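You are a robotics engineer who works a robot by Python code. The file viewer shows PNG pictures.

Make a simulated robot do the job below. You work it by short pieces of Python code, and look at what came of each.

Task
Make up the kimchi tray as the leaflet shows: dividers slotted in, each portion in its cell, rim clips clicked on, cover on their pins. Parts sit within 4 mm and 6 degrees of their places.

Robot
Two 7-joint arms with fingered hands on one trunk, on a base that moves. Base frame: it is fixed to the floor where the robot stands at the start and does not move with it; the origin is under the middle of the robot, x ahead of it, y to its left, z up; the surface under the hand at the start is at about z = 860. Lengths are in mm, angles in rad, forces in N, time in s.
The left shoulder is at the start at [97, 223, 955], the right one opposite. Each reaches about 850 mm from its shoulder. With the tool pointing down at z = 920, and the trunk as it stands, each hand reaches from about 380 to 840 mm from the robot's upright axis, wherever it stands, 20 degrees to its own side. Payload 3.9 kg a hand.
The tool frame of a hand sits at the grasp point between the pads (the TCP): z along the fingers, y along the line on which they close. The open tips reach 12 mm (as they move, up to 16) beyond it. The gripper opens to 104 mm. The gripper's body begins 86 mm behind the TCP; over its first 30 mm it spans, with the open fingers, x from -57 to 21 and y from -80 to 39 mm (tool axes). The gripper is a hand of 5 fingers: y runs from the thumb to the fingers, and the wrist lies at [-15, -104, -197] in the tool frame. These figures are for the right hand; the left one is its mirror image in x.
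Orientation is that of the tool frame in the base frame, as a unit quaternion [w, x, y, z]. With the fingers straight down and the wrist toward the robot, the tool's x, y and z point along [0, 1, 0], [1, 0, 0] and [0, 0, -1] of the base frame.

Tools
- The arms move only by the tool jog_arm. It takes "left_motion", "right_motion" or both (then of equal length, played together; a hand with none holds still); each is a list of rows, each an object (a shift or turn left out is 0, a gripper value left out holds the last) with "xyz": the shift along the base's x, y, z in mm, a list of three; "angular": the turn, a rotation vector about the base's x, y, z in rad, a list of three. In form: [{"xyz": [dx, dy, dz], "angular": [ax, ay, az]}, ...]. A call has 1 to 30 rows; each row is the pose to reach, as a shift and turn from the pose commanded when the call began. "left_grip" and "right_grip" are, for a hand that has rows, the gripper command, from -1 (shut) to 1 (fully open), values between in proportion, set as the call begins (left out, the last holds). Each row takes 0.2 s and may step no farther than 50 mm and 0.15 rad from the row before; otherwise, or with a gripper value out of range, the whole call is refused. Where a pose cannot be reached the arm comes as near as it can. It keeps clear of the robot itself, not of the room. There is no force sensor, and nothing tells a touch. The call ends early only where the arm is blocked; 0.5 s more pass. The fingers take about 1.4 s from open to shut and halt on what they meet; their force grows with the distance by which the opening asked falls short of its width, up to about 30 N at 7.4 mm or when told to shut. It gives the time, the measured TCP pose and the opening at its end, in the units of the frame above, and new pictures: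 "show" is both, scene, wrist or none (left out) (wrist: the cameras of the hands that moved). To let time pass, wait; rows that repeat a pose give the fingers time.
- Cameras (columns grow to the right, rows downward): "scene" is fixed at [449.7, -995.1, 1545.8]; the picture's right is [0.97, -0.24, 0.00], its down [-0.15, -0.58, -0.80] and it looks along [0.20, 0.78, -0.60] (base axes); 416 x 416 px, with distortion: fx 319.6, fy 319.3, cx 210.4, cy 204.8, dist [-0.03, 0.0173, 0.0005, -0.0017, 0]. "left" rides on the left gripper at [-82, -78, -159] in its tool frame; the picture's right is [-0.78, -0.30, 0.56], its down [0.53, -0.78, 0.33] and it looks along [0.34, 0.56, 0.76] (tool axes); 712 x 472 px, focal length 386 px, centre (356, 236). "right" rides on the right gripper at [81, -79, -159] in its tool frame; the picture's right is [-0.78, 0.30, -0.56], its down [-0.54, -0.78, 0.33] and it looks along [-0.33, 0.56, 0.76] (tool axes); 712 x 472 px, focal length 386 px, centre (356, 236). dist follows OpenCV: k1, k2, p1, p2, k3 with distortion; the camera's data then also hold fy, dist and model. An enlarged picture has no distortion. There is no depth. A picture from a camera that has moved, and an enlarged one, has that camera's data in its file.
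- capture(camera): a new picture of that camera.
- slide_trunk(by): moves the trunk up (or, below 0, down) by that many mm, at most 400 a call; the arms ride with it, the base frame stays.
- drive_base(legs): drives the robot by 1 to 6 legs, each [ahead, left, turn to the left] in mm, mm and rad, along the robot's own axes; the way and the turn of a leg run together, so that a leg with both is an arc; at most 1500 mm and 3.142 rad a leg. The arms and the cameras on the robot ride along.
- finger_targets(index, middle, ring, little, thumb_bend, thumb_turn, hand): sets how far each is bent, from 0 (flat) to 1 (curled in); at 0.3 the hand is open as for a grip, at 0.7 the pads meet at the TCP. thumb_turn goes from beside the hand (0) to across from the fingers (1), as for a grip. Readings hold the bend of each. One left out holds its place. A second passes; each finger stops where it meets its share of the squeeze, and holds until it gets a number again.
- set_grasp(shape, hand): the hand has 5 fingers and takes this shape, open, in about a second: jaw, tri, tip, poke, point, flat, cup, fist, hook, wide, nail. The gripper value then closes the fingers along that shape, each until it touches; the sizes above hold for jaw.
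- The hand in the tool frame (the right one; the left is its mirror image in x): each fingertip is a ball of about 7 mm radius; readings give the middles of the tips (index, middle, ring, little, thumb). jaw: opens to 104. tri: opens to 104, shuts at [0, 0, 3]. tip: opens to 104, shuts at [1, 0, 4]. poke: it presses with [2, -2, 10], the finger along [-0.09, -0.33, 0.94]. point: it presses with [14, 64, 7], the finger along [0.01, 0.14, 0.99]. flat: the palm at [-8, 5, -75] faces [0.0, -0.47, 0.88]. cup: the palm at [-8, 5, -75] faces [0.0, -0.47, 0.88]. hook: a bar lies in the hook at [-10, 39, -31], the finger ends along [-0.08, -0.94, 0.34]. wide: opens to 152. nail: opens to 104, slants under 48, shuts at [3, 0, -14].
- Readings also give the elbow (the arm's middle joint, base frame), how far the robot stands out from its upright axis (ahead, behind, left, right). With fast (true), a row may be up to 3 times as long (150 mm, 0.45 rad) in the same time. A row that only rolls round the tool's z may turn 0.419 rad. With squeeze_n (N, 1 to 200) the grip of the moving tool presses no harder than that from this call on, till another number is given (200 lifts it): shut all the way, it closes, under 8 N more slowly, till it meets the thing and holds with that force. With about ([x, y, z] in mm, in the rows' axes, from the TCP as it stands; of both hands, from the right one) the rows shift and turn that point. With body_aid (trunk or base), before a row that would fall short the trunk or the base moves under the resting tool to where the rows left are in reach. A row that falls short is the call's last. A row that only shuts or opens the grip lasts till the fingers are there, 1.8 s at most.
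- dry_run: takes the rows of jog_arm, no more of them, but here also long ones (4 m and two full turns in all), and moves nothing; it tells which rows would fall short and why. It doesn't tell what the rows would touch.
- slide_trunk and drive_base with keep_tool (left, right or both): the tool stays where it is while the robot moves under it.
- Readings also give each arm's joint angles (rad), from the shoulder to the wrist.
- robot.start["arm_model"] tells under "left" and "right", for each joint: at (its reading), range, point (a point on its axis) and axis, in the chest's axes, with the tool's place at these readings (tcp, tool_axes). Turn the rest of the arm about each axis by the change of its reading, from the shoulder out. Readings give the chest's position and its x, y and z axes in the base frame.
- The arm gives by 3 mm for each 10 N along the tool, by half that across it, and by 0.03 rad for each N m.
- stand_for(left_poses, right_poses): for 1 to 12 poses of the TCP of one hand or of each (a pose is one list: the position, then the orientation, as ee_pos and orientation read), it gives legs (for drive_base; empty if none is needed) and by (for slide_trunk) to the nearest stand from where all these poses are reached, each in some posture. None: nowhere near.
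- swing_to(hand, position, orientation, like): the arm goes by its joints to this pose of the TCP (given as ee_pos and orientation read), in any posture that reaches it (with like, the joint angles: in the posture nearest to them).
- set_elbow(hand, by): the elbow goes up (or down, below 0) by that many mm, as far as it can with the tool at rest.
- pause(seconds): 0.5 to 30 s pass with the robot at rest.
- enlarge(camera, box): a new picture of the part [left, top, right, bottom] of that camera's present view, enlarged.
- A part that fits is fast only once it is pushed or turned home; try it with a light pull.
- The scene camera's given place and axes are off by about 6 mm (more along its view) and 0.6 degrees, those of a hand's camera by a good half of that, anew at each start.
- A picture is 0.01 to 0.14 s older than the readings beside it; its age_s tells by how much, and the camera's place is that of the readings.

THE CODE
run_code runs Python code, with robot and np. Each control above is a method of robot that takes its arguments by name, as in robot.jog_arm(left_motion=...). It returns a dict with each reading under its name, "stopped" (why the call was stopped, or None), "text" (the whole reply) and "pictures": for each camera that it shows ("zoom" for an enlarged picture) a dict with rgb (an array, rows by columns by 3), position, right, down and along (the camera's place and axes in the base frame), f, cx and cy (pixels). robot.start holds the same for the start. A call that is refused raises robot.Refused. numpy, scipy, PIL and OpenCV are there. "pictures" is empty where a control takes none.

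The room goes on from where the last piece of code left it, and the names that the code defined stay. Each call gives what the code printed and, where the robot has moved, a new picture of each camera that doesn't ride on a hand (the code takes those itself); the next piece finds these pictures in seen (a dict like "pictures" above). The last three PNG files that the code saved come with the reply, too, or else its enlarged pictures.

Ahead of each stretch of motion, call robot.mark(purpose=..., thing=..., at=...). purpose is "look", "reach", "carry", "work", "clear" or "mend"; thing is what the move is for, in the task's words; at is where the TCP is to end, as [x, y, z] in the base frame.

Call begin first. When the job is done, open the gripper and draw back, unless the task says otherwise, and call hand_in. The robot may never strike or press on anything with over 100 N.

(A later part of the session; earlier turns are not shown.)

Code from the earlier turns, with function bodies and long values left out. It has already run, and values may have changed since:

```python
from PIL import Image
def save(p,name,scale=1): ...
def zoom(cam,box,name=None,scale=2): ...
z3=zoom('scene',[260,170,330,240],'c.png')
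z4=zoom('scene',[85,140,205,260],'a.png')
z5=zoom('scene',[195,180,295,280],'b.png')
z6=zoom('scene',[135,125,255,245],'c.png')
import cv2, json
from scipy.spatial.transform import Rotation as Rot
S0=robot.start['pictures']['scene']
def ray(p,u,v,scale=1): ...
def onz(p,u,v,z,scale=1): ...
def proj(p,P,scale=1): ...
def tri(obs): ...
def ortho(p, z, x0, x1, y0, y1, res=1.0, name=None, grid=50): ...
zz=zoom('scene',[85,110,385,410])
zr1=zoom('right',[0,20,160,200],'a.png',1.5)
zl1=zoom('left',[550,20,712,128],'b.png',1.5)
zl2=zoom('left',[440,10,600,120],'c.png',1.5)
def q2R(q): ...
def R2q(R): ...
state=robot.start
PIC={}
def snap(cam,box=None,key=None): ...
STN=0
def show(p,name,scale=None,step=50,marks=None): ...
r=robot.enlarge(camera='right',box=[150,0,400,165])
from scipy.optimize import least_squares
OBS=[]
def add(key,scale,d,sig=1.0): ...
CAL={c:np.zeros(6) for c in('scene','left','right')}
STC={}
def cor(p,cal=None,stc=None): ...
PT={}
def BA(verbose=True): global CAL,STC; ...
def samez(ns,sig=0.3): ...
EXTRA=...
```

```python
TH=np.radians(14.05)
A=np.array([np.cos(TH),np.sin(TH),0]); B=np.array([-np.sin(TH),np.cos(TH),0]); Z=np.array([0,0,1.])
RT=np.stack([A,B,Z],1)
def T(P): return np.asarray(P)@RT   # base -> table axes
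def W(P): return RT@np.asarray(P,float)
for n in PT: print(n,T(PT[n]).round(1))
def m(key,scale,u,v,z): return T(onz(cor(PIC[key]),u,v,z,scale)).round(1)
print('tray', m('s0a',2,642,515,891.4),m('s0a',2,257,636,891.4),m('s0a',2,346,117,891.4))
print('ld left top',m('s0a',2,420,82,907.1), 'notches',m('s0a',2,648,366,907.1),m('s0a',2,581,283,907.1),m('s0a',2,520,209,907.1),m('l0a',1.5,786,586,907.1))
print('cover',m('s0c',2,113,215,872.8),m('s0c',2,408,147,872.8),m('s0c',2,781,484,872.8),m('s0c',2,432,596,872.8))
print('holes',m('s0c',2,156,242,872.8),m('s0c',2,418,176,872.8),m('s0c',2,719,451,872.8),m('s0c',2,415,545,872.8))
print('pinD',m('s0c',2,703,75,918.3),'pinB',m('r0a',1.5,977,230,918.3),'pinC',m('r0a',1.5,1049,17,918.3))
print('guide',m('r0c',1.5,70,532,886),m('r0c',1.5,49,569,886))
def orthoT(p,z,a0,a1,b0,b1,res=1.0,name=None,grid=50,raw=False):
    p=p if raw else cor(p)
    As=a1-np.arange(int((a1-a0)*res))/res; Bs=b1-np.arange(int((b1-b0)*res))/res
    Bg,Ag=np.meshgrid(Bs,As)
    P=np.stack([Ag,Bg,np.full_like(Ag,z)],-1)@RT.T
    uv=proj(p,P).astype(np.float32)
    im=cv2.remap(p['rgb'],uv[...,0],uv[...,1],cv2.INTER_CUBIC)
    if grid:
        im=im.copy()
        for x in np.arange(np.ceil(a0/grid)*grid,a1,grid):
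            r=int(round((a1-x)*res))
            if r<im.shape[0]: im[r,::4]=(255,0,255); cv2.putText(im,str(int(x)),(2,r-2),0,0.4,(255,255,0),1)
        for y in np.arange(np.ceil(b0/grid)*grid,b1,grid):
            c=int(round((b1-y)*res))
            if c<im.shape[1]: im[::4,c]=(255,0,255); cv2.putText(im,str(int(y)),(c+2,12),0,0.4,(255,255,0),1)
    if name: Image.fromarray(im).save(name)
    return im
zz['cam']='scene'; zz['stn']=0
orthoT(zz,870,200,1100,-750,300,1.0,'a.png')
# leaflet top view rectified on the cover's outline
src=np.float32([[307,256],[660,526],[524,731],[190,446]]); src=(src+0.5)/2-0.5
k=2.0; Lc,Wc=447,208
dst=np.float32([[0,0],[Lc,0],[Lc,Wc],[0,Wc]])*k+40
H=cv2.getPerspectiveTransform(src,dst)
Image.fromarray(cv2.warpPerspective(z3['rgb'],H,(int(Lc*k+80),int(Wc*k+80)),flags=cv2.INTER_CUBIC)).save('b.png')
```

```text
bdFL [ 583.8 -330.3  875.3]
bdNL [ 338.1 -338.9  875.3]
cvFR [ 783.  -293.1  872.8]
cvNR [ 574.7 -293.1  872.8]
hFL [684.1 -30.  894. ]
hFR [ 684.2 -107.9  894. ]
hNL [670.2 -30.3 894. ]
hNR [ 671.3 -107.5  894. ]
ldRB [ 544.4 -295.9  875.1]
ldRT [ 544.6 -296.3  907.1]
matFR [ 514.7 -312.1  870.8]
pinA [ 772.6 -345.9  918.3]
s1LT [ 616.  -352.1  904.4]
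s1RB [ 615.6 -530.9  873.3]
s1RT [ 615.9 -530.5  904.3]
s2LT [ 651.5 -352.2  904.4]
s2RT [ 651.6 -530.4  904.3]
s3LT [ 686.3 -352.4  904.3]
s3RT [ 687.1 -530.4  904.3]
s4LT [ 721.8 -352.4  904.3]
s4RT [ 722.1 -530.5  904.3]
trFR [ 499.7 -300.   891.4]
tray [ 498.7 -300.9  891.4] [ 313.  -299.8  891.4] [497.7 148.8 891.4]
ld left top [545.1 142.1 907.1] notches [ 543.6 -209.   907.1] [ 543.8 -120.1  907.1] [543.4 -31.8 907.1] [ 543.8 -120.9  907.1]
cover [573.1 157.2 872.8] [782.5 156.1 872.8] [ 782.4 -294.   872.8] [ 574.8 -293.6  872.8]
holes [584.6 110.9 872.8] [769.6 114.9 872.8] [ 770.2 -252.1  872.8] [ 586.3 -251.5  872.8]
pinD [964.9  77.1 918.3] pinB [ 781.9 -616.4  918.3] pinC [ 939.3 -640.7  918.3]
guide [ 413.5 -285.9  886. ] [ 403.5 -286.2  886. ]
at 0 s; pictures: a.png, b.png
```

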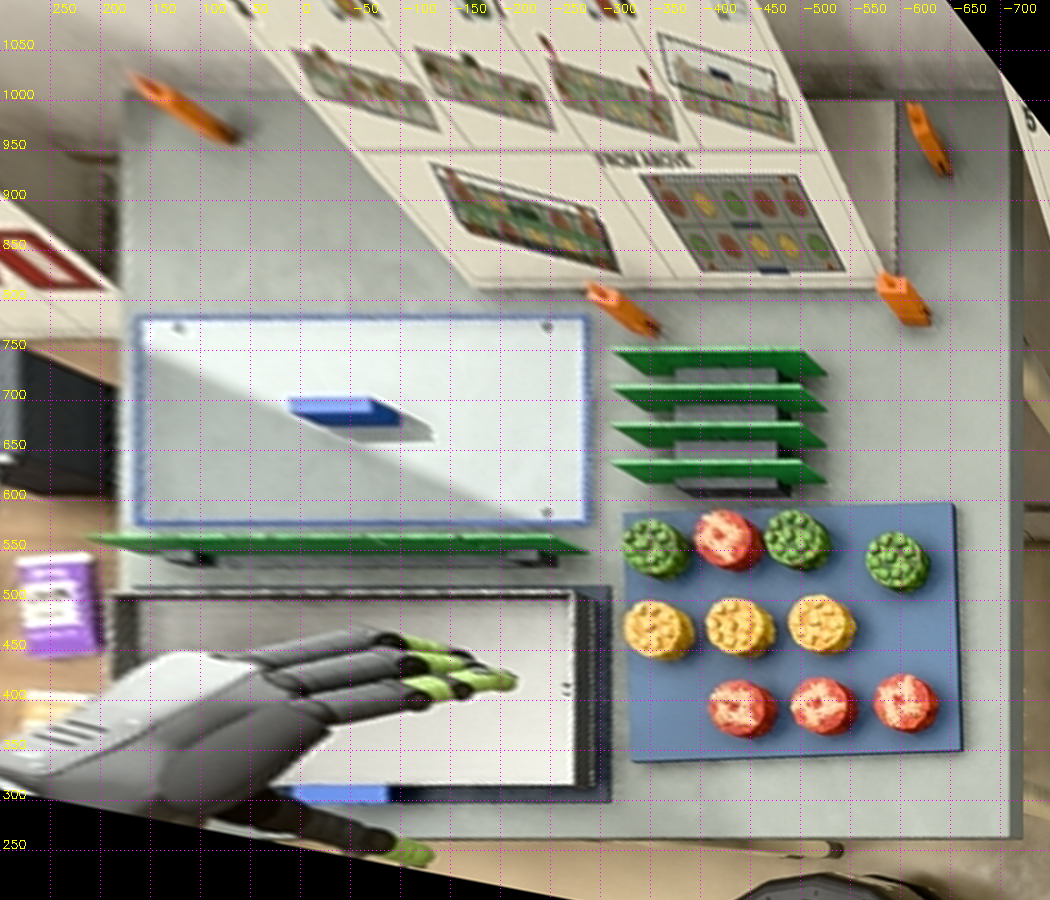

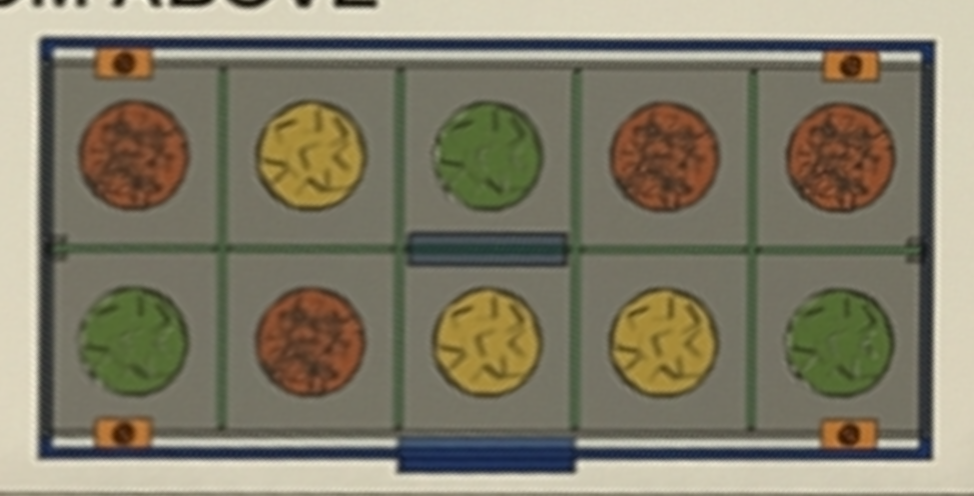

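```python
show(snap('scene',[0,216,200,416]),'a.png')
show(snap('scene',[0,20,240,260]),'b.png')
def Rt(yaw=0,lean=0,roll=0):
    # tool down, y along table-ahead turned by yaw(deg); lean: tips forward (about tool x)
    R0=np.array([[0,1,0],[1,0,0],[0,0,-1.]])
    return Rot.from_rotvec(Z*(TH+np.radians(yaw))).as_matrix()@Rot.from_rotvec([0,-np.radians(lean),0]).as_matrix()@Rot.from_rotvec([np.radians(roll),0,0]).as_matrix()@R0
def pose(t,R): return [float(x) for x in list(W(t))+R2q(R)]
for nm,kw in dict(
 ld=dict(left_poses=[pose((544,-77,900),Rt()),pose((406,-76,900),Rt()),pose((406,-76,960),Rt())]),
 ldR=dict(right_poses=[pose((544,-77,900),Rt()),pose((406,-76,900),Rt()),pose((406,-76,960),Rt())]),
 sd=dict(right_poses=[pose((616,-441,900),Rt()),pose((722,-441,900),Rt()),pose((406,-208,900),Rt(90)),pose((406,57,900),Rt(90))]),
 A=dict(right_poses=[pose((772,-346,905),Rt())]),
 B=dict(right_poses=[pose((782,-616,905),Rt())]),
 C=dict(right_poses=[pose((939,-641,905),Rt())]),
 D=dict(left_poses=[pose((965,77,905),Rt())]),
 ).items():
    r=robot.stand_for(**kw); print(nm,r['text'])
```

```text
ld legs: []
by: 0.0
ldR legs: []
by: 0.0
sd legs: [[75.0, -75.0, 0.0], [0.0, 0.0, 0.262]]
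by: 0.0
A legs: [[75.0, -75.0, 0.0], [0.0, 0.0, 0.524]]
by: 0.0
B legs: [[225.0, -150.0, 0.0], [0.0, 0.0, 0.262]]
by: 100.0
C legs: [[225.0, -300.0, 0.0], [0.0, 0.0, 1.047]]
by: 100.0
D legs: [[150.0, -75.0, 0.0], [0.0, 0.0, -0.262]]
by: 100.0
at 0 s; pictures: scene, a.png, b.png
```

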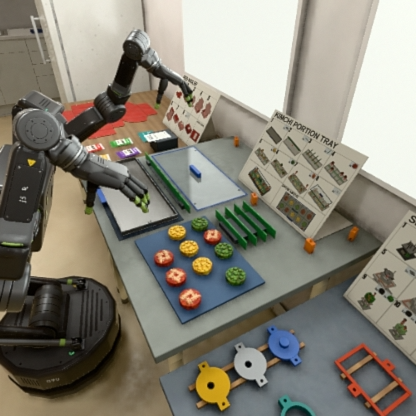

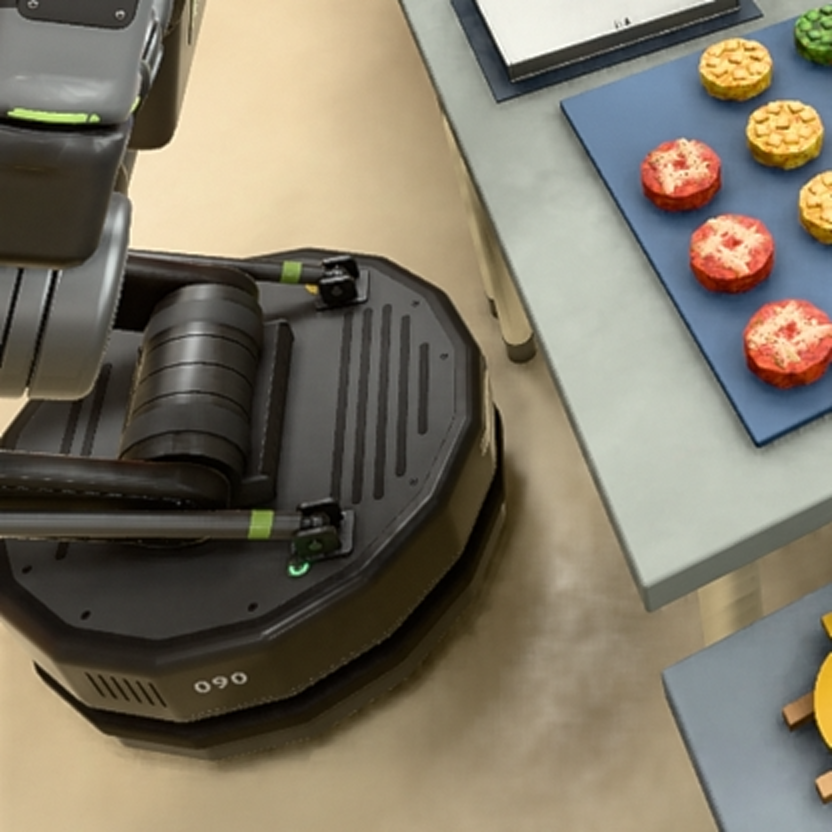

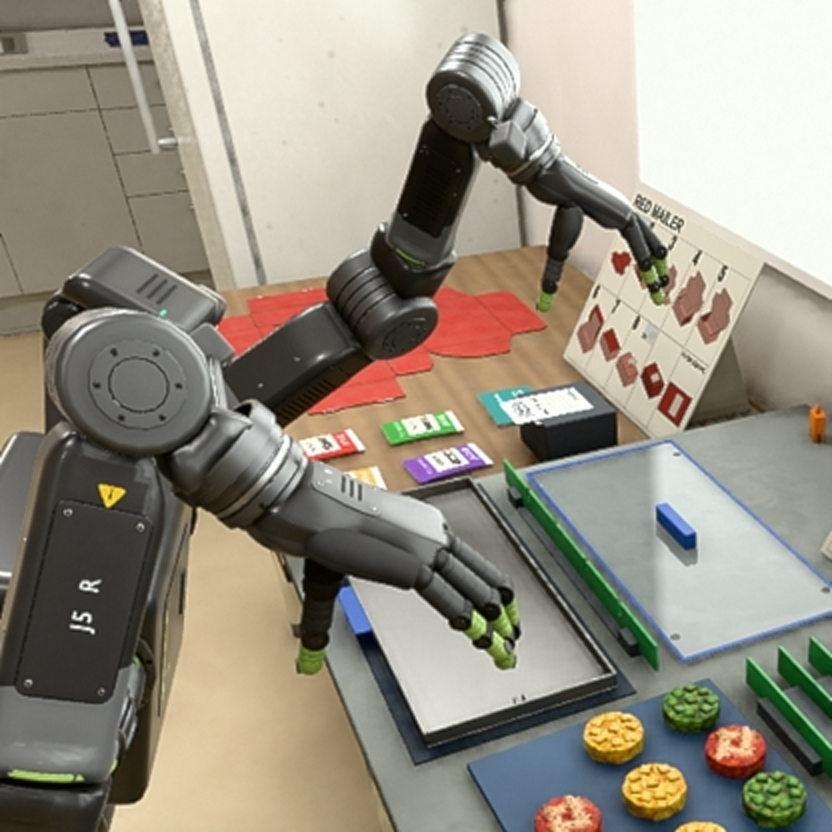

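```python
AM=robot.start['arm_model']
def fk(hand,q,chest=None,full=False):
    m_=AM[hand]; R=np.eye(3); t=np.zeros(3); pts=[]
    for i in range(7):
        ax=np.array(m_['axis'][i]); ax=ax/np.linalg.norm(ax); p=np.array(m_['point'][i])
        pts.append((R@p+t,R@ax))
        Ri=cv2.Rodrigues(ax*(q[i]-m_['at'][i]))[0]
        t=R@(p-Ri@p)+t; R=R@Ri
    P=R@np.array(m_['tcp'])+t; Rr=R@np.array(m_['tool_axes']).T
    if chest is not None:
        cp,cR=chest; P=cR@P+cp; Rr=cR@Rr; pts=[(cR@a+cp,cR@b) for a,b in pts]
    return (P,Rr,pts) if full else (P,Rr)
def chest_of(s): return np.array(s['chest position']),np.array(s['chest axes']).T
for h in('left','right'): print(fk(h,state[h+'_joint angles'],chest_of(state)))
def ik(hand,P,R,chest,q0,it=80):
    q=np.array(q0,float); rg=np.array(AM[hand]['range']); mid=rg.mean(1); hw=(rg[:,1]-rg[:,0])/2
    for k in range(it):
        p,r,pts=fk(hand,q,chest,True)
        U,_,Vt=np.linalg.svd(R@r.T)
        e=np.concatenate([(P-p)/300,cv2.Rodrigues(U@Vt)[0].ravel()])
        J=np.array([np.concatenate([np.cross(ax,p-a)/300,ax]) for a,ax in pts]).T
        w=np.ones(7); x=(q-mid)/hw
        Ji=J.T@np.linalg.inv(J@J.T+1e-3*np.eye(6))
        dq=Ji@e+(np.eye(7)-Ji@J)@(-0.15*x**5*(k<it-20))
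        n=np.abs(dq).max(); q=np.clip(q+dq*min(1,0.3/max(n,1e-9)),rg[:,0],rg[:,1])
    return q,np.linalg.norm(e[:3])*300,np.degrees(np.linalg.norm(e[3:])),np.min(np.minimum(q-rg[:,0],rg[:,1]-q))
sb=snap('scene',[0,216,200,416],'sb')
print('leg foot',m('sb',2,520,358,0),m('sb',2,495,312,0),'base front',onz(cor(sb),505,440,80,2),onz(cor(sb),485,360,250,2),onz(cor(sb),200,720,130,2))
print('table corner',m('sb',2,645,588,870))
show(snap('scene',[295,195,365,265],'s0e'),'a.png')
show(snap('right',[345,0,425,90],'r0d'),'b.png')
show(snap('right',[0,135,80,195],'r0e'),'c.png')
```

```text
(array([ 606.98,  112.58, 1152.92]), array([[-0.,  1.,  0.],
       [ 1.,  0., -0.],
       [-0.,  0., -1.]]))
(array([ 394.57, -407.92, 1121.33]), array([[-0.,  1.,  0.],
       [ 1.,  0., -0.],
       [-0.,  0., -1.]]))
leg foot [313.5 147.3   0. ] [304.5 241.    0. ] base front [254.71  37.47  80.  ] [258.46  29.98 250.  ] [ -46.26 -245.16  130.  ]
table corner [ 264. -710.  870.]
at 0 s; pictures: a.png, b.png, c.png
```

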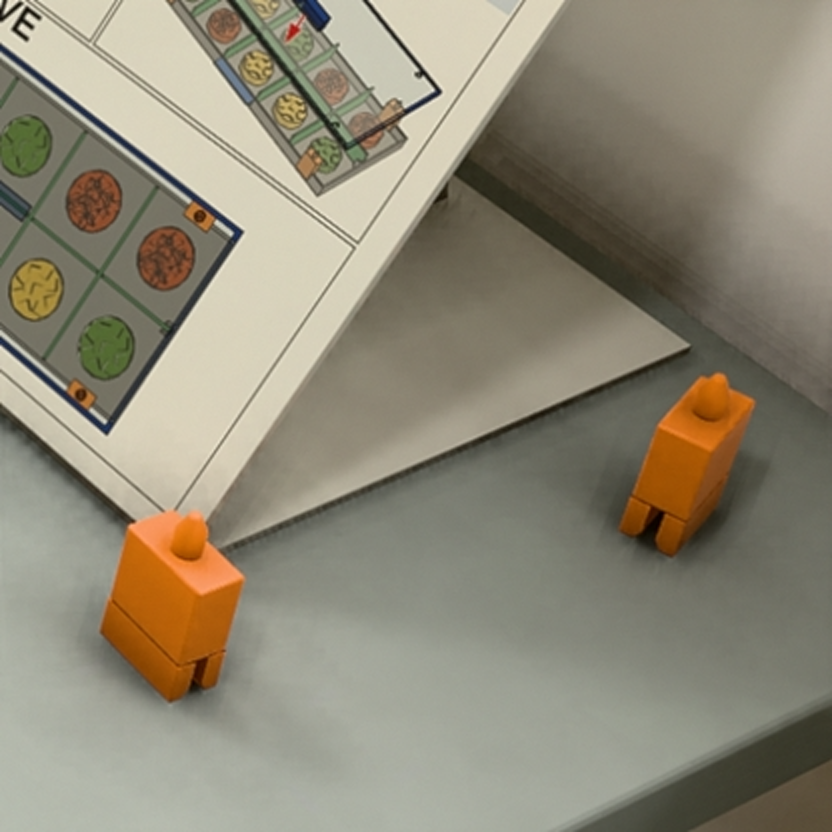

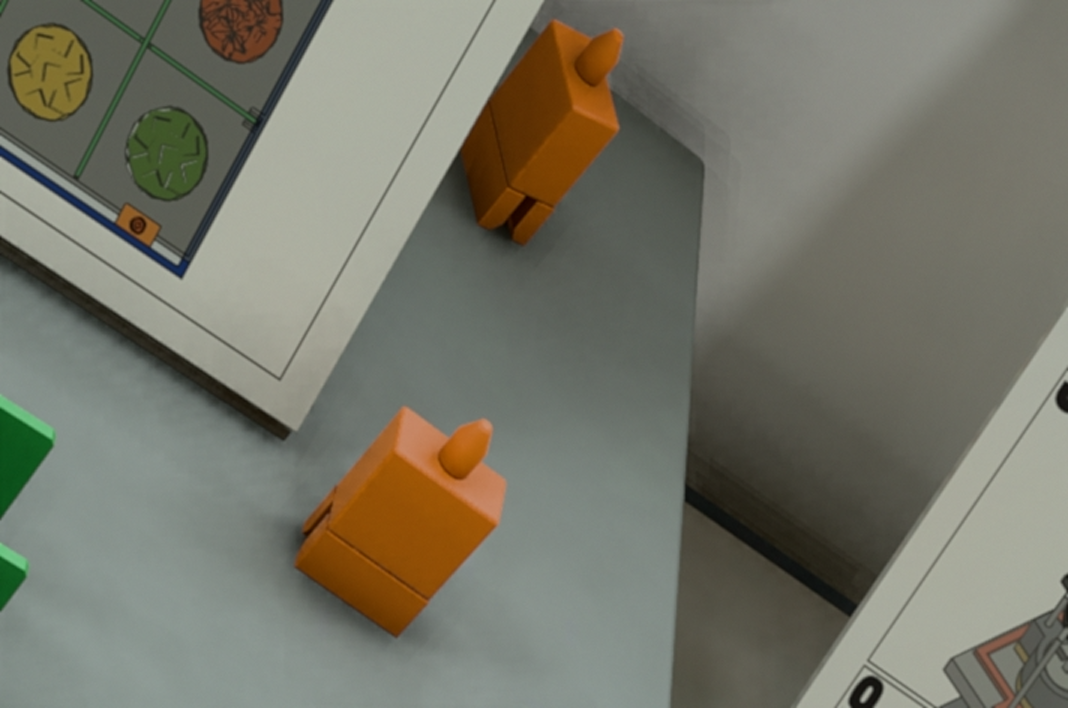

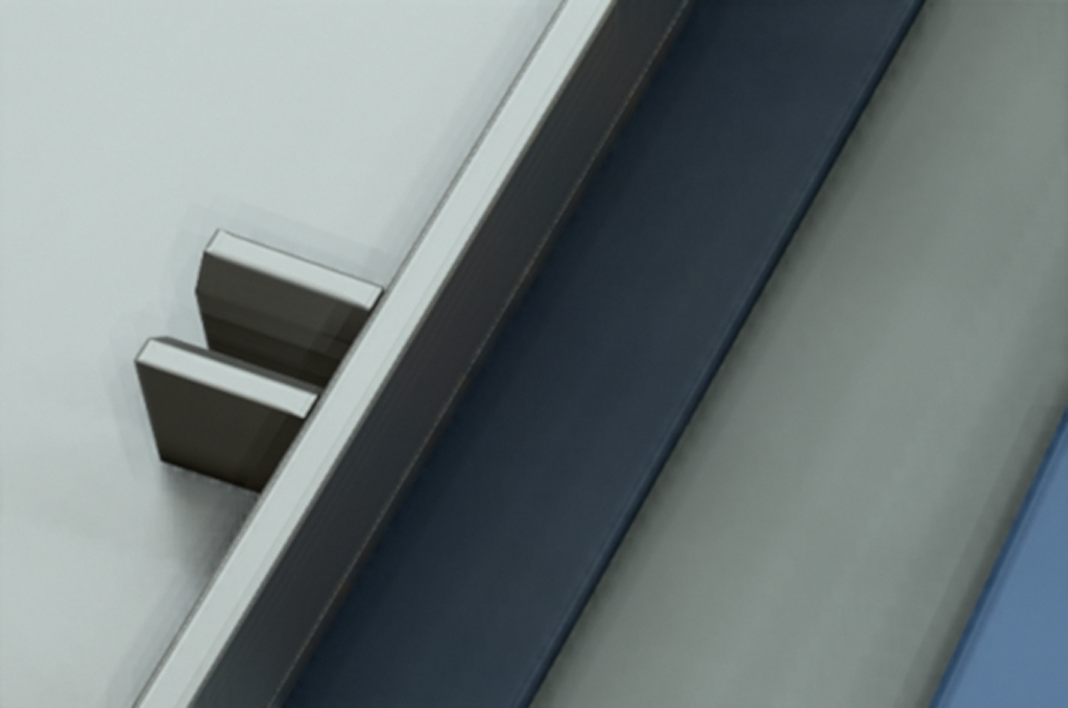

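```python
add('s0e',2,dict(pinB=(195,514),pinC=(718,376),B1=(131,523),B3=(243,578),B4=(204,594),C1=(659,423),C2=(726,440),C3=(754,400)),1.2)
OBS[:]=[o for o in OBS if o[1] not in('C1','C2','C3')]
add('r0d',1.5,dict(pinB=(486,422),pinC=(617,31),B1=(404,409),B3=(505,482),B4=(499,520)),3)
BA(False)
for n in('pinB','pinC','B1','B3','B4','pinA'): print(n,T(PT[n]))
zt=PT['B1'][2]
print('C top',m('r0d',1.5,555,21,zt),m('r0d',1.5,571,109,zt),m('r0d',1.5,618,126,zt))
print('A top',m('l0b',1.5,277,266,zt),m('l0b',1.5,331,308,zt),m('l0b',1.5,497,201,zt),m('l0b',1.5,443,155,zt))
print('guide',[m('r0e',1.5,u,v,887) for u,v in((218,232),(204,253),(383,288),(150,340),(137,361),(305,418))])
print('leaflet base',m('s0e',2,690,348,871),m('s0e',2,220,548,871),m('r0d',1.5,286,438,870))
# leaflet top corners: intersect with plane b=const
def onb(p,u,v,b,scale=1):
    o,d=ray(cor(p),u,v,scale); o=T(o); d=T(d); return o+d*(b-o[1])/d[1]
def ona(p,u,v,a,scale=1):
    o,d=ray(cor(p),u,v,scale); o=T(o); d=T(d); return o+d*(a-o[0])/d[0]
S0=dict(S0,cam='scene',stn=0)
print(onb(S0,367,157,-598),onb(S0,275.5,110,-180))
ch=chest_of(state)
def tryp(h,t,R,ch=ch,q0=None):
    q,ep,er,mg=ik(h,W(t),R,ch,state[h+'_joint angles'] if q0 is None else q0)
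    el=fk(h,q,ch,True)[2][3][0]
    print(h,t,'err %.1f %.1f margin %.2f'%(ep,er,mg),q.round(2),'elbow',T(el).round(0)); return q
for h,t,y in [('left',(544,50,903),0),('left',(406,50,900),0),('left',(406,50,960),0),('right',(544,-200,903),0),('right',(406,-200,900),0),('right',(406,-200,960),0),
  ('right',(616,-441,900),0),('right',(722,-441,900),0),('right',(406,-208,900),90),('right',(406,57,900),90),('right',(406,57,950),90),('right',(540,-595,890),0),('right',(360,101,890),45),('right',(452,101,890),45),('right',(360,101,890),0)]:
    tryp(h,t,Rt(y))
```

```text
pinB [ 783.81 -617.46  916.95]
pinC [ 940.97 -641.52  916.73]
B1 [ 778.45 -603.82  906.52]
B3 [ 789.66 -631.59  904.36]
B4 [ 777.36 -631.16  904.2 ]
pinA [ 772.89 -345.89  917.84]
C top [ 947.1 -630.6  906.5] [ 920.2 -637.5  906.5] [ 926.8 -651.1  906.5]
A top [ 782.3 -333.1  906.5] [ 769.1 -330.2  906.5] [ 761.5 -355.3  906.5] [ 774.8 -359.3  906.5]
guide [array([ 413.6, -286.6,  887. ]), array([ 411.6, -286.6,  887. ]), array([ 413.7, -296.5,  887. ]), array([ 403.8, -286.7,  887. ]), array([ 401.9, -286.7,  887. ]), array([ 401.9, -296.6,  887. ])]
leaflet base [ 997.9 -597.9  871. ] [ 823.5 -597.1  871. ] [ 808.9 -595.4  870. ]
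[ 949.7 -598.  1132.5] [ 959.38 -180.   1125.62]
left (544, 50, 903) err 0.0 0.0 margin 0.35 [ 2.31  0.83 -1.56  2.09  1.34 -1.66  1.46] elbow [ 412.  363. 1052.]
left (406, 50, 900) err 0.0 0.0 margin 0.04 [ 2.51  0.78 -1.53  2.47  1.62 -1.74  1.9 ] elbow [ 394.  354. 1102.]
left (406, 50, 960) err 0.0 0.0 margin 0.18 [ 2.61  0.77 -1.44  2.34  1.75 -1.81  1.78] elbow [ 379.  356. 1122.]
right (544, -200, 903) err 0.0 0.0 margin 0.58 [ 2.16  0.56 -1.46  1.79  1.31 -1.42  1.01] elbow [ 271. -458. 1035.]
right (406, -200, 900) err 0.0 0.0 margin 0.23 [ 2.27  0.76 -1.43  2.28  1.43 -1.52  1.31] elbow [ 212. -501. 1053.]
right (406, -200, 960) err 0.0 0.0 margin 0.35 [ 2.38  0.73 -1.36  2.16  1.58 -1.58  1.22] elbow [ 207. -493. 1081.]
right (616, -441, 900) err 0.0 0.0 margin 0.71 [ 2.01  0.75 -1.31  1.23  1.4  -1.3   0.23] elbow [ 231. -503.  992.]
right (722, -441, 900) err 1.4 0.2 margin 0.09 [ 2.09  0.17 -1.19  0.13  1.38 -1.2  -0.31] elbow [ 339. -352. 1029.]
right (406, -208, 900) err 0.0 0.0 margin 0.52 [ 1.91  0.77 -1.14  1.84  2.12 -1.48 -0.64] elbow [ 228. -508.  970.]
right (406, 57, 900) err 0.0 0.0 margin 0.48 [ 1.99  0.08 -1.23  1.68  1.83 -1.26 -0.17] elbow [ 354. -325.  997.]
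right (406, 57, 950) err 0.0 0.0 margin 0.45 [ 2.07  0.05 -1.16  1.6   1.9  -1.34 -0.17] elbow [ 351. -316. 1025.]
right (540, -595, 890) err 0.0 0.0 margin 0.70 [ 1.97  1.   -1.25  1.1   1.53 -1.31 -0.16] elbow [ 161. -544.  978.]
right (360, 101, 890) err 0.0 0.0 margin 0.36 [ 2.24 -0.04 -1.38  1.95  1.41 -1.26  1.08] elbow [ 343. -283. 1072.]
right (452, 101, 890) err 0.0 0.0 margin 0.35 [ 2.15 -0.05 -1.4   1.67  1.41 -1.22  0.78] elbow [ 353. -281. 1044.]
right (360, 101, 890) err 0.0 0.0 margin 0.16 [ 2.5  -0.24 -1.47  1.85  1.51 -1.55  1.88] elbow [ 310. -208. 1138.]
at 0 s; pictures: none, as the robot has not moved
```

```python
def upd(r,quiet=False):
    global state,STN
    state=r; STN+=1
    if not quiet: rep()
    return r
def rep(hands=('left','right')):
    r=state
    if r.get('stopped'): print('STOPPED',r['stopped'])
    for h in hands:
        R=q2R(r[h+'_orientation']); yv=RT.T@R[:,1]; zv=RT.T@R[:,2]
        print(h,'T',T(r[h+'_ee_pos']).round(1),'yaw %.2f'%np.degrees(np.arctan2(yv[1],yv[0])),'z-axis',(zv*1000).round(0),'w',r[h+'_gripper_width'],'q',np.round(r[h+'_joint angles'],2))
def tips(h):
    R=q2R(state[h+'_orientation']); return T(np.array(state[h+'_fingertips'])@R.T+np.array(state[h+'_ee_pos']))
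robot.mark(purpose='reach',thing='long divider',at=[float(x) for x in W((544,-253,903))])
r=upd(robot.set_grasp(shape='tri',hand='right')); print(r['text'])
print('holder',m('r0c',1.5,178,147,870),ona(PIC['r0c'],176,103,530,1.5),ona(PIC['r0c'],193,78,542,1.5),ona(PIC['r0c'],29,35,530,1.5))
```

```text
left T [ 618.6  -40.2 1150.1] yaw -14.05 z-axis [   -5.     1. -1000.] w 103.6 q [ 2.34  0.18 -0.83  0.98  0.97 -2.02  0.59]
right T [ 286.3 -493.4 1118.5] yaw -14.05 z-axis [   -1.     2. -1000.] w 102.5 q [ 2.83  1.23 -1.4   1.65  1.72 -2.01  0.46]
time: 0.9
left_ee_pos: [609.8, 111.2, 1150.1]
left_orientation: [-0.002, 0.707, 0.707, -0.002]
left_gripper_width: 103.6
left_shape: jaw
left_bend: [0.3, 0.3, 0.3, 0.3, 0.3, 0.97]
left_fingertips: [[-6.1, 57.7, 2.9], [10.9, 58.4, 3.7], [28.7, 60.5, 0.5], [43.0, 56.3, -19.0], [0.2, -59.3, 1.9]]
left_joint angles: [2.337, 0.182, -0.826, 0.984, 0.97, -2.016, 0.59]
left_elbow: [385.6, 267.4, 1111.0]
right_ee_pos: [397.5, -409.1, 1118.5]
right_orientation: [-0.001, 0.707, 0.707, 0.0]
right_gripper_width: 102.5
right_shape: tri
right_bend: [0.31, 0.3, 0.92, 0.92, 0.3, 0.97]
right_fingertips: [[9.4, 58.3, 3.1], [-9.6, 59.9, 3.9], [-24.7, -6.9, -50.4], [-36.9, -9.8, -55.4], [-0.3, -58.8, 2.3]]
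right_joint angles: [2.833, 1.232, -1.403, 1.648, 1.719, -2.014, 0.457]
right_elbow: [168.9, -527.2, 1057.7]
trunk travel left (down, up): [-95.0, 297.0]
robot x, y, heading: [0.1, -0.9, 0.0]
stands out: [686.0, 447.0, 346.0, 592.0]
chest position: [60.9, -1.2, 966.3]
chest axes: [[0.9513, 0.0005, -0.3084], [0.0, 1.0, 0.0016], [0.3084, -0.0015, 0.9513]]
holder [ 532.3 -258.4  870. ] [ 530.   -259.81  889.14] [ 542.   -258.46  885.69] [ 530.   -230.83  888.98]
at 1 s; pictures: scene
```

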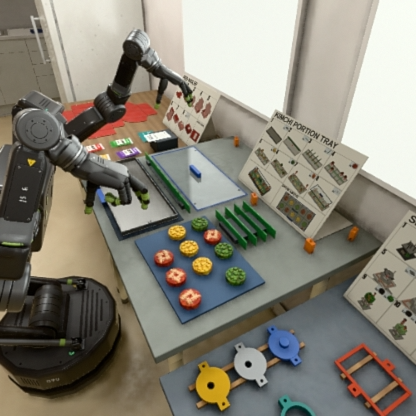

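```python
from scipy.spatial.transform import Slerp
r=upd(robot.set_grasp(shape='tri',hand='left'),True)
CMD={h:(np.array(robot.start[h+'_ee_pos'],float),q2R(robot.start[h+'_orientation'])) for h in('left','right')}
for h in CMD: CMD[h]=(CMD[h][0],Rt(-14.05))
def gw(w): return float(np.clip(2*w/104-1,-1,1))
def dense(h,wps,blend=25):
    # wps: list of (table xyz, R or None[, blend]); rounded polyline
    P=[CMD[h][0]]+[W(w[0]) for w in wps]; Rs=[CMD[h][1]]
    for w in wps: Rs.append(Rs[-1] if w[1] is None else w[1])
    L=[max(np.linalg.norm(P[i+1]-P[i]),330*Rot.from_matrix(Rs[i+1]@Rs[i].T).magnitude(),1e-3) for i in range(len(wps))]
    S=np.concatenate([[0],np.cumsum(L)]); sl=Slerp(S,Rot.from_matrix(np.array(Rs)))
    lin=lambda s:np.array([np.interp(s,S,[p[k] for p in P]) for k in range(3)])
    def at(s):
        s=min(max(s,0),S[-1])
        for i in range(1,len(S)-1):
            bl=wps[i-1][2] if len(wps[i-1])>2 else blend
            d=min(bl,L[i-1]/2,L[i]/2)
            if d>0 and abs(s-S[i])<d:
                t=(s-S[i]+d)/(2*d)
                p=(1-t)**2*lin(S[i]-d)+2*t*(1-t)*P[i]+t*t*lin(S[i]+d)
                r0,r1,r2=sl([S[i]-d,S[i],S[i]+d])
                v=(1-t)**2*(r0*r1.inv()).as_rotvec()+t*t*(r2*r1.inv()).as_rotvec()
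                return p,(Rot.from_rotvec(v)*r1).as_matrix()
        return lin(s),sl([s])[0].as_matrix()
    return at,S[-1]
def profile(L,v,v0,v1,acc=16):
    for n in range(1,200):
        st=np.array([min(v,v0+acc*i,v1+acc*(n-1-i)) for i in range(n)],float)
        if st.sum()>=L: return np.cumsum(st)/st.sum()
def plan(left=None,right=None,v=46,v0=14,v1=10,blend=25,hold=0):
    D={h:dense(h,w,blend) for h,w in(('left',left),('right',right)) if w is not None}
    fr=profile(max(d[1] for d in D.values()),v,v0,v1)
    return {h:[d[0](f*d[1]) for f in list(fr)+[1]*hold] for h,d in D.items()}
def rows(h,ps):
    return [dict(xyz=[float(x) for x in p-CMD[h][0]],angular=[float(x) for x in Rot.from_matrix(R@CMD[h][1].T).as_rotvec()]) for p,R in ps]
def dry(**kw):
    pl=plan(**kw); out={}
    for h,ps in pl.items():
        if len(ps)>30: ps=[ps[int(round(i))] for i in np.linspace(0,len(ps)-1,30)]
        out[h+'_motion']=rows(h,ps)
    r=robot.dry_run(**out); print('dry:',r['text'][:700]); return r
def go(lw=None,rw=None,sq=None,quiet=False,**kw):
    pl=plan(**kw); n=len(next(iter(pl.values())))
    for i in range(0,n,30):
        a={h+'_motion':rows(h,ps[i:i+30]) for h,ps in pl.items()}
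        if i==0:
            if lw is not None: a['left_grip']=gw(lw)
            if rw is not None: a['right_grip']=gw(rw)
            if sq is not None: a['squeeze_n']=sq
        r=upd(robot.jog_arm(**a),True)
        for h,ps in pl.items(): CMD[h]=ps[i:i+30][-1]
        if r.get('stopped'):
            print(r['text'])
            for h in pl: CMD[h]=(np.array(r[h+'_ee_pos'],float),q2R(r[h+'_orientation']))
            raise RuntimeError('stopped: '+str(r['stopped']))
    if not quiet: rep(tuple(pl))
    return r
def grip(lw=None,rw=None,sq=None,n=1):
    a={}
    for h,w in(('left',lw),('right',rw)):
        if w is not None: a[h+'_motion']=[dict(xyz=[0,0,0])]*n; a[h+'_grip']=gw(w)
    if sq is not None: a['squeeze_n']=sq
    r=upd(robot.jog_arm(**a),True); rep([h for h in('left','right') if h+'_motion' in a]); return r
def mark(p,th,t): robot.mark(purpose=p,thing=th,at=[round(float(x),1) for x in W(t)])
dry(left=[((575,45,1035),Rt(-4)),((544,101,945),Rt()),((544,101,903),None),((544,101,940),None),((407,101,940),None),((407,101,900),None)],
    right=[((425,-320,1020),Rt(-4)),((544,-253,945),Rt()),((544,-253,903),None),((544,-253,940),None),((407,-253,940),None),((407,-253,900),None)])
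```

```text
dry: left hand would fall short: row 16, 17 (row 16: joint 4 at its end (1 is at the shoulder); short by 6.0 mm and 0.0 rad; the last pose is in reach with the trunk moved by -50.0 mm; with body_aid the robot looks for a place from which the rows are in reach)
left fingertips at the last pose, as now bent (base frame): [[427.0, 204.0, 899.0], [424.0, 221.0, 898.0], [355.0, 220.0, 953.0], [350.0, 231.0, 958.0], [312.0, 183.0, 900.0]]
right fingertips at the last pose, as now bent (base frame): [[509.0, -124.0, 899.0], [514.0, -141.0, 898.0], [454.0, -172.0, 957.0], [456.0, -184.0, 964.0], [397.0, -161.0, 900.0]]
at 2 s; pictures: scene
```

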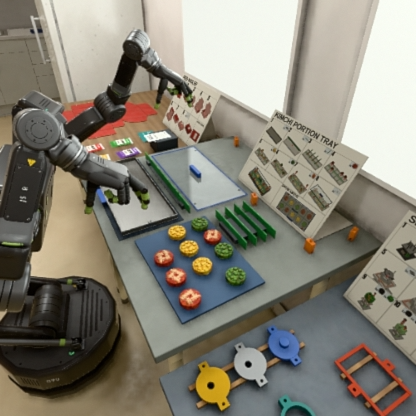

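```python
r=dry(left=[((575,0,1035),Rt(-4)),((544,25,945),Rt()),((544,25,903),None),((544,25,940),None),((407,25,940),None),((407,25,898),None)],
    right=[((425,-320,1020),Rt(-4)),((544,-253,945),Rt()),((544,-253,903),None),((544,-253,940),None),((407,-253,940),None),((407,-253,898),None)])
if 'fall short:' not in r['text']:
    mark('reach','long divider',(544,-253,903))
    go(left=[((565,5,1020),Rt(-3))],right=[((425,-315,1020),Rt(-4))],lw=36,rw=36)
    show(snap('left',None,'l1'),'a.png'); show(snap('right',None,'r1'),'b.png'); show(snap('scene',[85,140,205,260],'s1'),'c.png')
    print(state['left_fingertips'],state['right_fingertips'],state['chest position'])
```

```text
dry: every row is in reach
left fingertips at the last pose, as now bent (base frame): [[446.0, 130.0, 897.0], [442.0, 147.0, 896.0], [374.0, 146.0, 951.0], [369.0, 157.0, 956.0], [330.0, 109.0, 898.0]]
right fingertips at the last pose, as now bent (base frame): [[509.0, -124.0, 897.0], [514.0, -141.0, 896.0], [454.0, -172.0, 955.0], [456.0, -184.0, 962.0], [397.0, -161.0, 898.0]]
left T [ 564.1    5.  1019.8] yaw -2.77 z-axis [   -2.    -1. -1000.] w 36.5 q [ 2.35  0.6  -1.31  1.73  1.4  -1.86  1.24]
right T [ 423.5 -314.2 1022.6] yaw -4.23 z-axis [   -3.    -2. -1000.] w 37.4 q [ 2.57  0.94 -1.49  1.93  1.7  -1.59  0.86]
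[[-7.8, 25.1, 3.7], [7.9, 24.8, 3.4], [25.1, -6.9, -55.6], [35.9, -7.8, -60.5], [-0.3, -25.8, 2.5]] [[9.9, 25.1, 3.8], [-8.6, 24.6, 3.4], [-24.4, -6.8, -55.8], [-36.4, -7.7, -61.2], [-0.6, -26.5, 2.9]] [61.2, -0.8, 965.1]
at 5 s; pictures: scene, a.png, b.png, c.png
```

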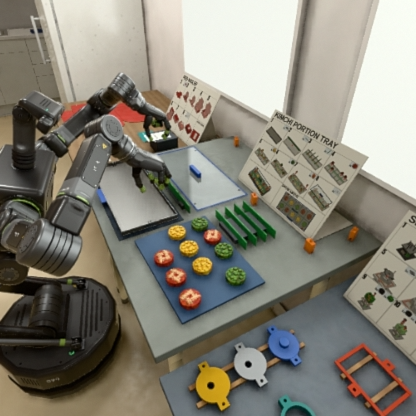

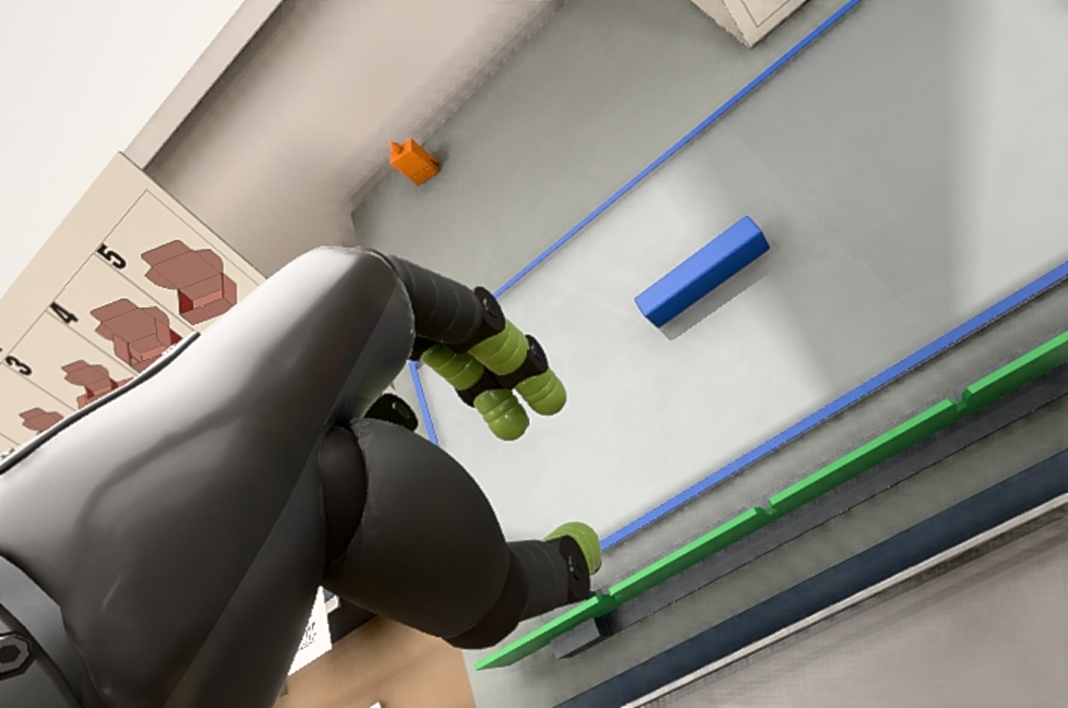

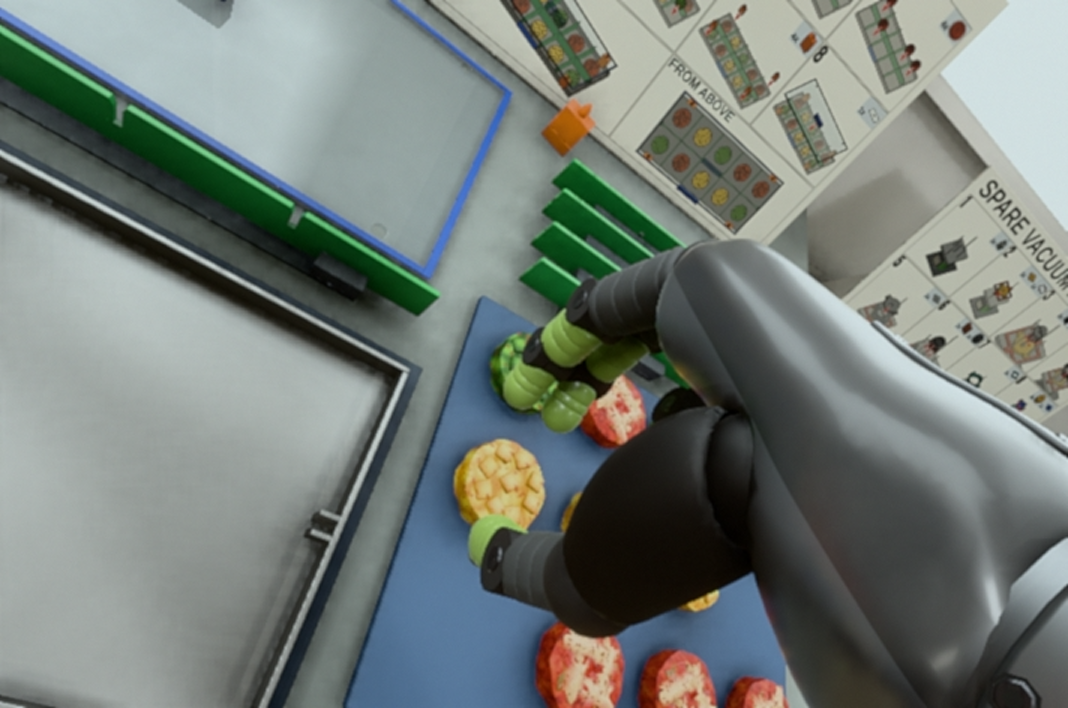

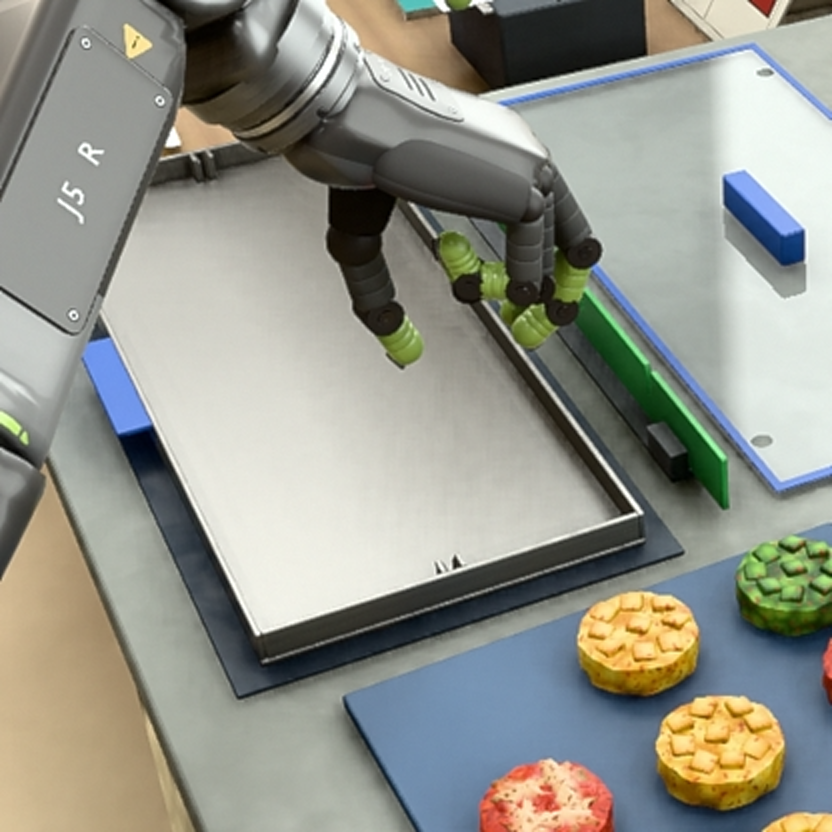

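```python
MONT={}
def montage(name,items,tile=200,cols=5,half=None):
    # items: (cam, pointname, xyz base)
    tiles=[]; info=[]
    for cam,n,P in items:
        Wd,Hd=(416,416) if cam=='scene' else (712,472)
        base=BASE.get((cam,STN))
        if base is None: base=BASE[(cam,STN)]=snap(cam)
        u,v=proj(cor(base),P)
        if not(0<=u<Wd and 0<=v<Hd): print('out',cam,n); continue
        bw,bh=Wd/6,Hd/6
        l=int(np.clip(u-bw/2,0,Wd-np.ceil(bw))); t=int(np.clip(v-bh/2,0,Hd-np.ceil(bh)))
        key='%s%d_%s'%(cam[0],STN,n); p=snap(cam,[l,t,l+int(np.ceil(bw)),t+int(np.ceil(bh))],key)
        c=proj(cor(p),P); hf=half or (25 if cam=='scene' else 50); s=tile/(2*hf)
        M=np.array([[s,0,tile/2-s*c[0]],[0,s,tile/2-s*c[1]]])
        im=cv2.warpAffine(p['rgb'],M,(tile,tile),flags=cv2.INTER_CUBIC)
        g=im.astype(float); lo,hi=np.percentile(g,0.5),np.percentile(g,99.5); im=(255*np.clip((g-lo*0.7)/(hi-lo*0.7+1),0,1)**0.8).astype(np.uint8)
        cv2.circle(im,(tile//2,tile//2),1,(255,0,255),-1)
        cv2.putText(im,cam[0]+' '+n,(3,13),0,0.45,(255,255,0),1); im[:,-1]=0; im[-1]=0
        i=len(tiles); info.append((cam[0]+' '+n,key,n,M,(i%cols*tile,i//cols*tile))); tiles.append(im)
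    while len(tiles)%cols: tiles.append(np.zeros((tile,tile,3),np.uint8))
    Image.fromarray(np.vstack([np.hstack(tiles[i:i+cols]) for i in range(0,len(tiles),cols)])).save(name)
    for e in info: MONT[e[0]]=e
def mpx(lbl,u,v):
    _,key,n,M,(ox,oy)=MONT[lbl]; s=M[0,0]
    return key,n,(u-ox-M[0,2])/s,(v-oy-M[1,2])/s
def madd(d,sig=None):
    for lbl,(u,v) in d.items():
        key,n,x,y=mpx(lbl,u,v); OBS.append((key,n,x,y,sig or (0.7 if lbl[0]=='s' else 2.0)))
BASE={}
G=dict(gR1=(413.6,-286.6,887),gR2=(401.9,-286.7,887),gL1=(412,135,887),gL2=(400,135,887),ldLT=(543,142,907),n1=(542.4,-206,907),n2=(542.4,-118,907),n3=(542.4,-29,907),n4=(542.4,59,907),trNR=(313,-300,891),pinD=(965,77,917))
for k,v in G.items(): PT.setdefault(k,W(v))
montage('a.png',[('right',n,PT[n]) for n in('trFR','matFR','gR1','gR2','ldRT','ldRB','cvNR','cvFR','bdFL','pinA','s1LT','s4LT','n1','n2')]+[('left',n,PT[n]) for n in('hFL','hFR','hNL','hNR','ldLT','n2','n3','n4','pinD')])
montage('b.png',[('scene',n,PT[n]) for n in('trFR','matFR','gR1','gR2','gL1','gL2','ldRT','ldRB','cvNR','cvFR','bdFL','pinA','s1LT','s4LT','n1','trNR','pinD','hFL','hFR','hNR')])
```

```text
at 5 s; pictures: a.png, b.png
```

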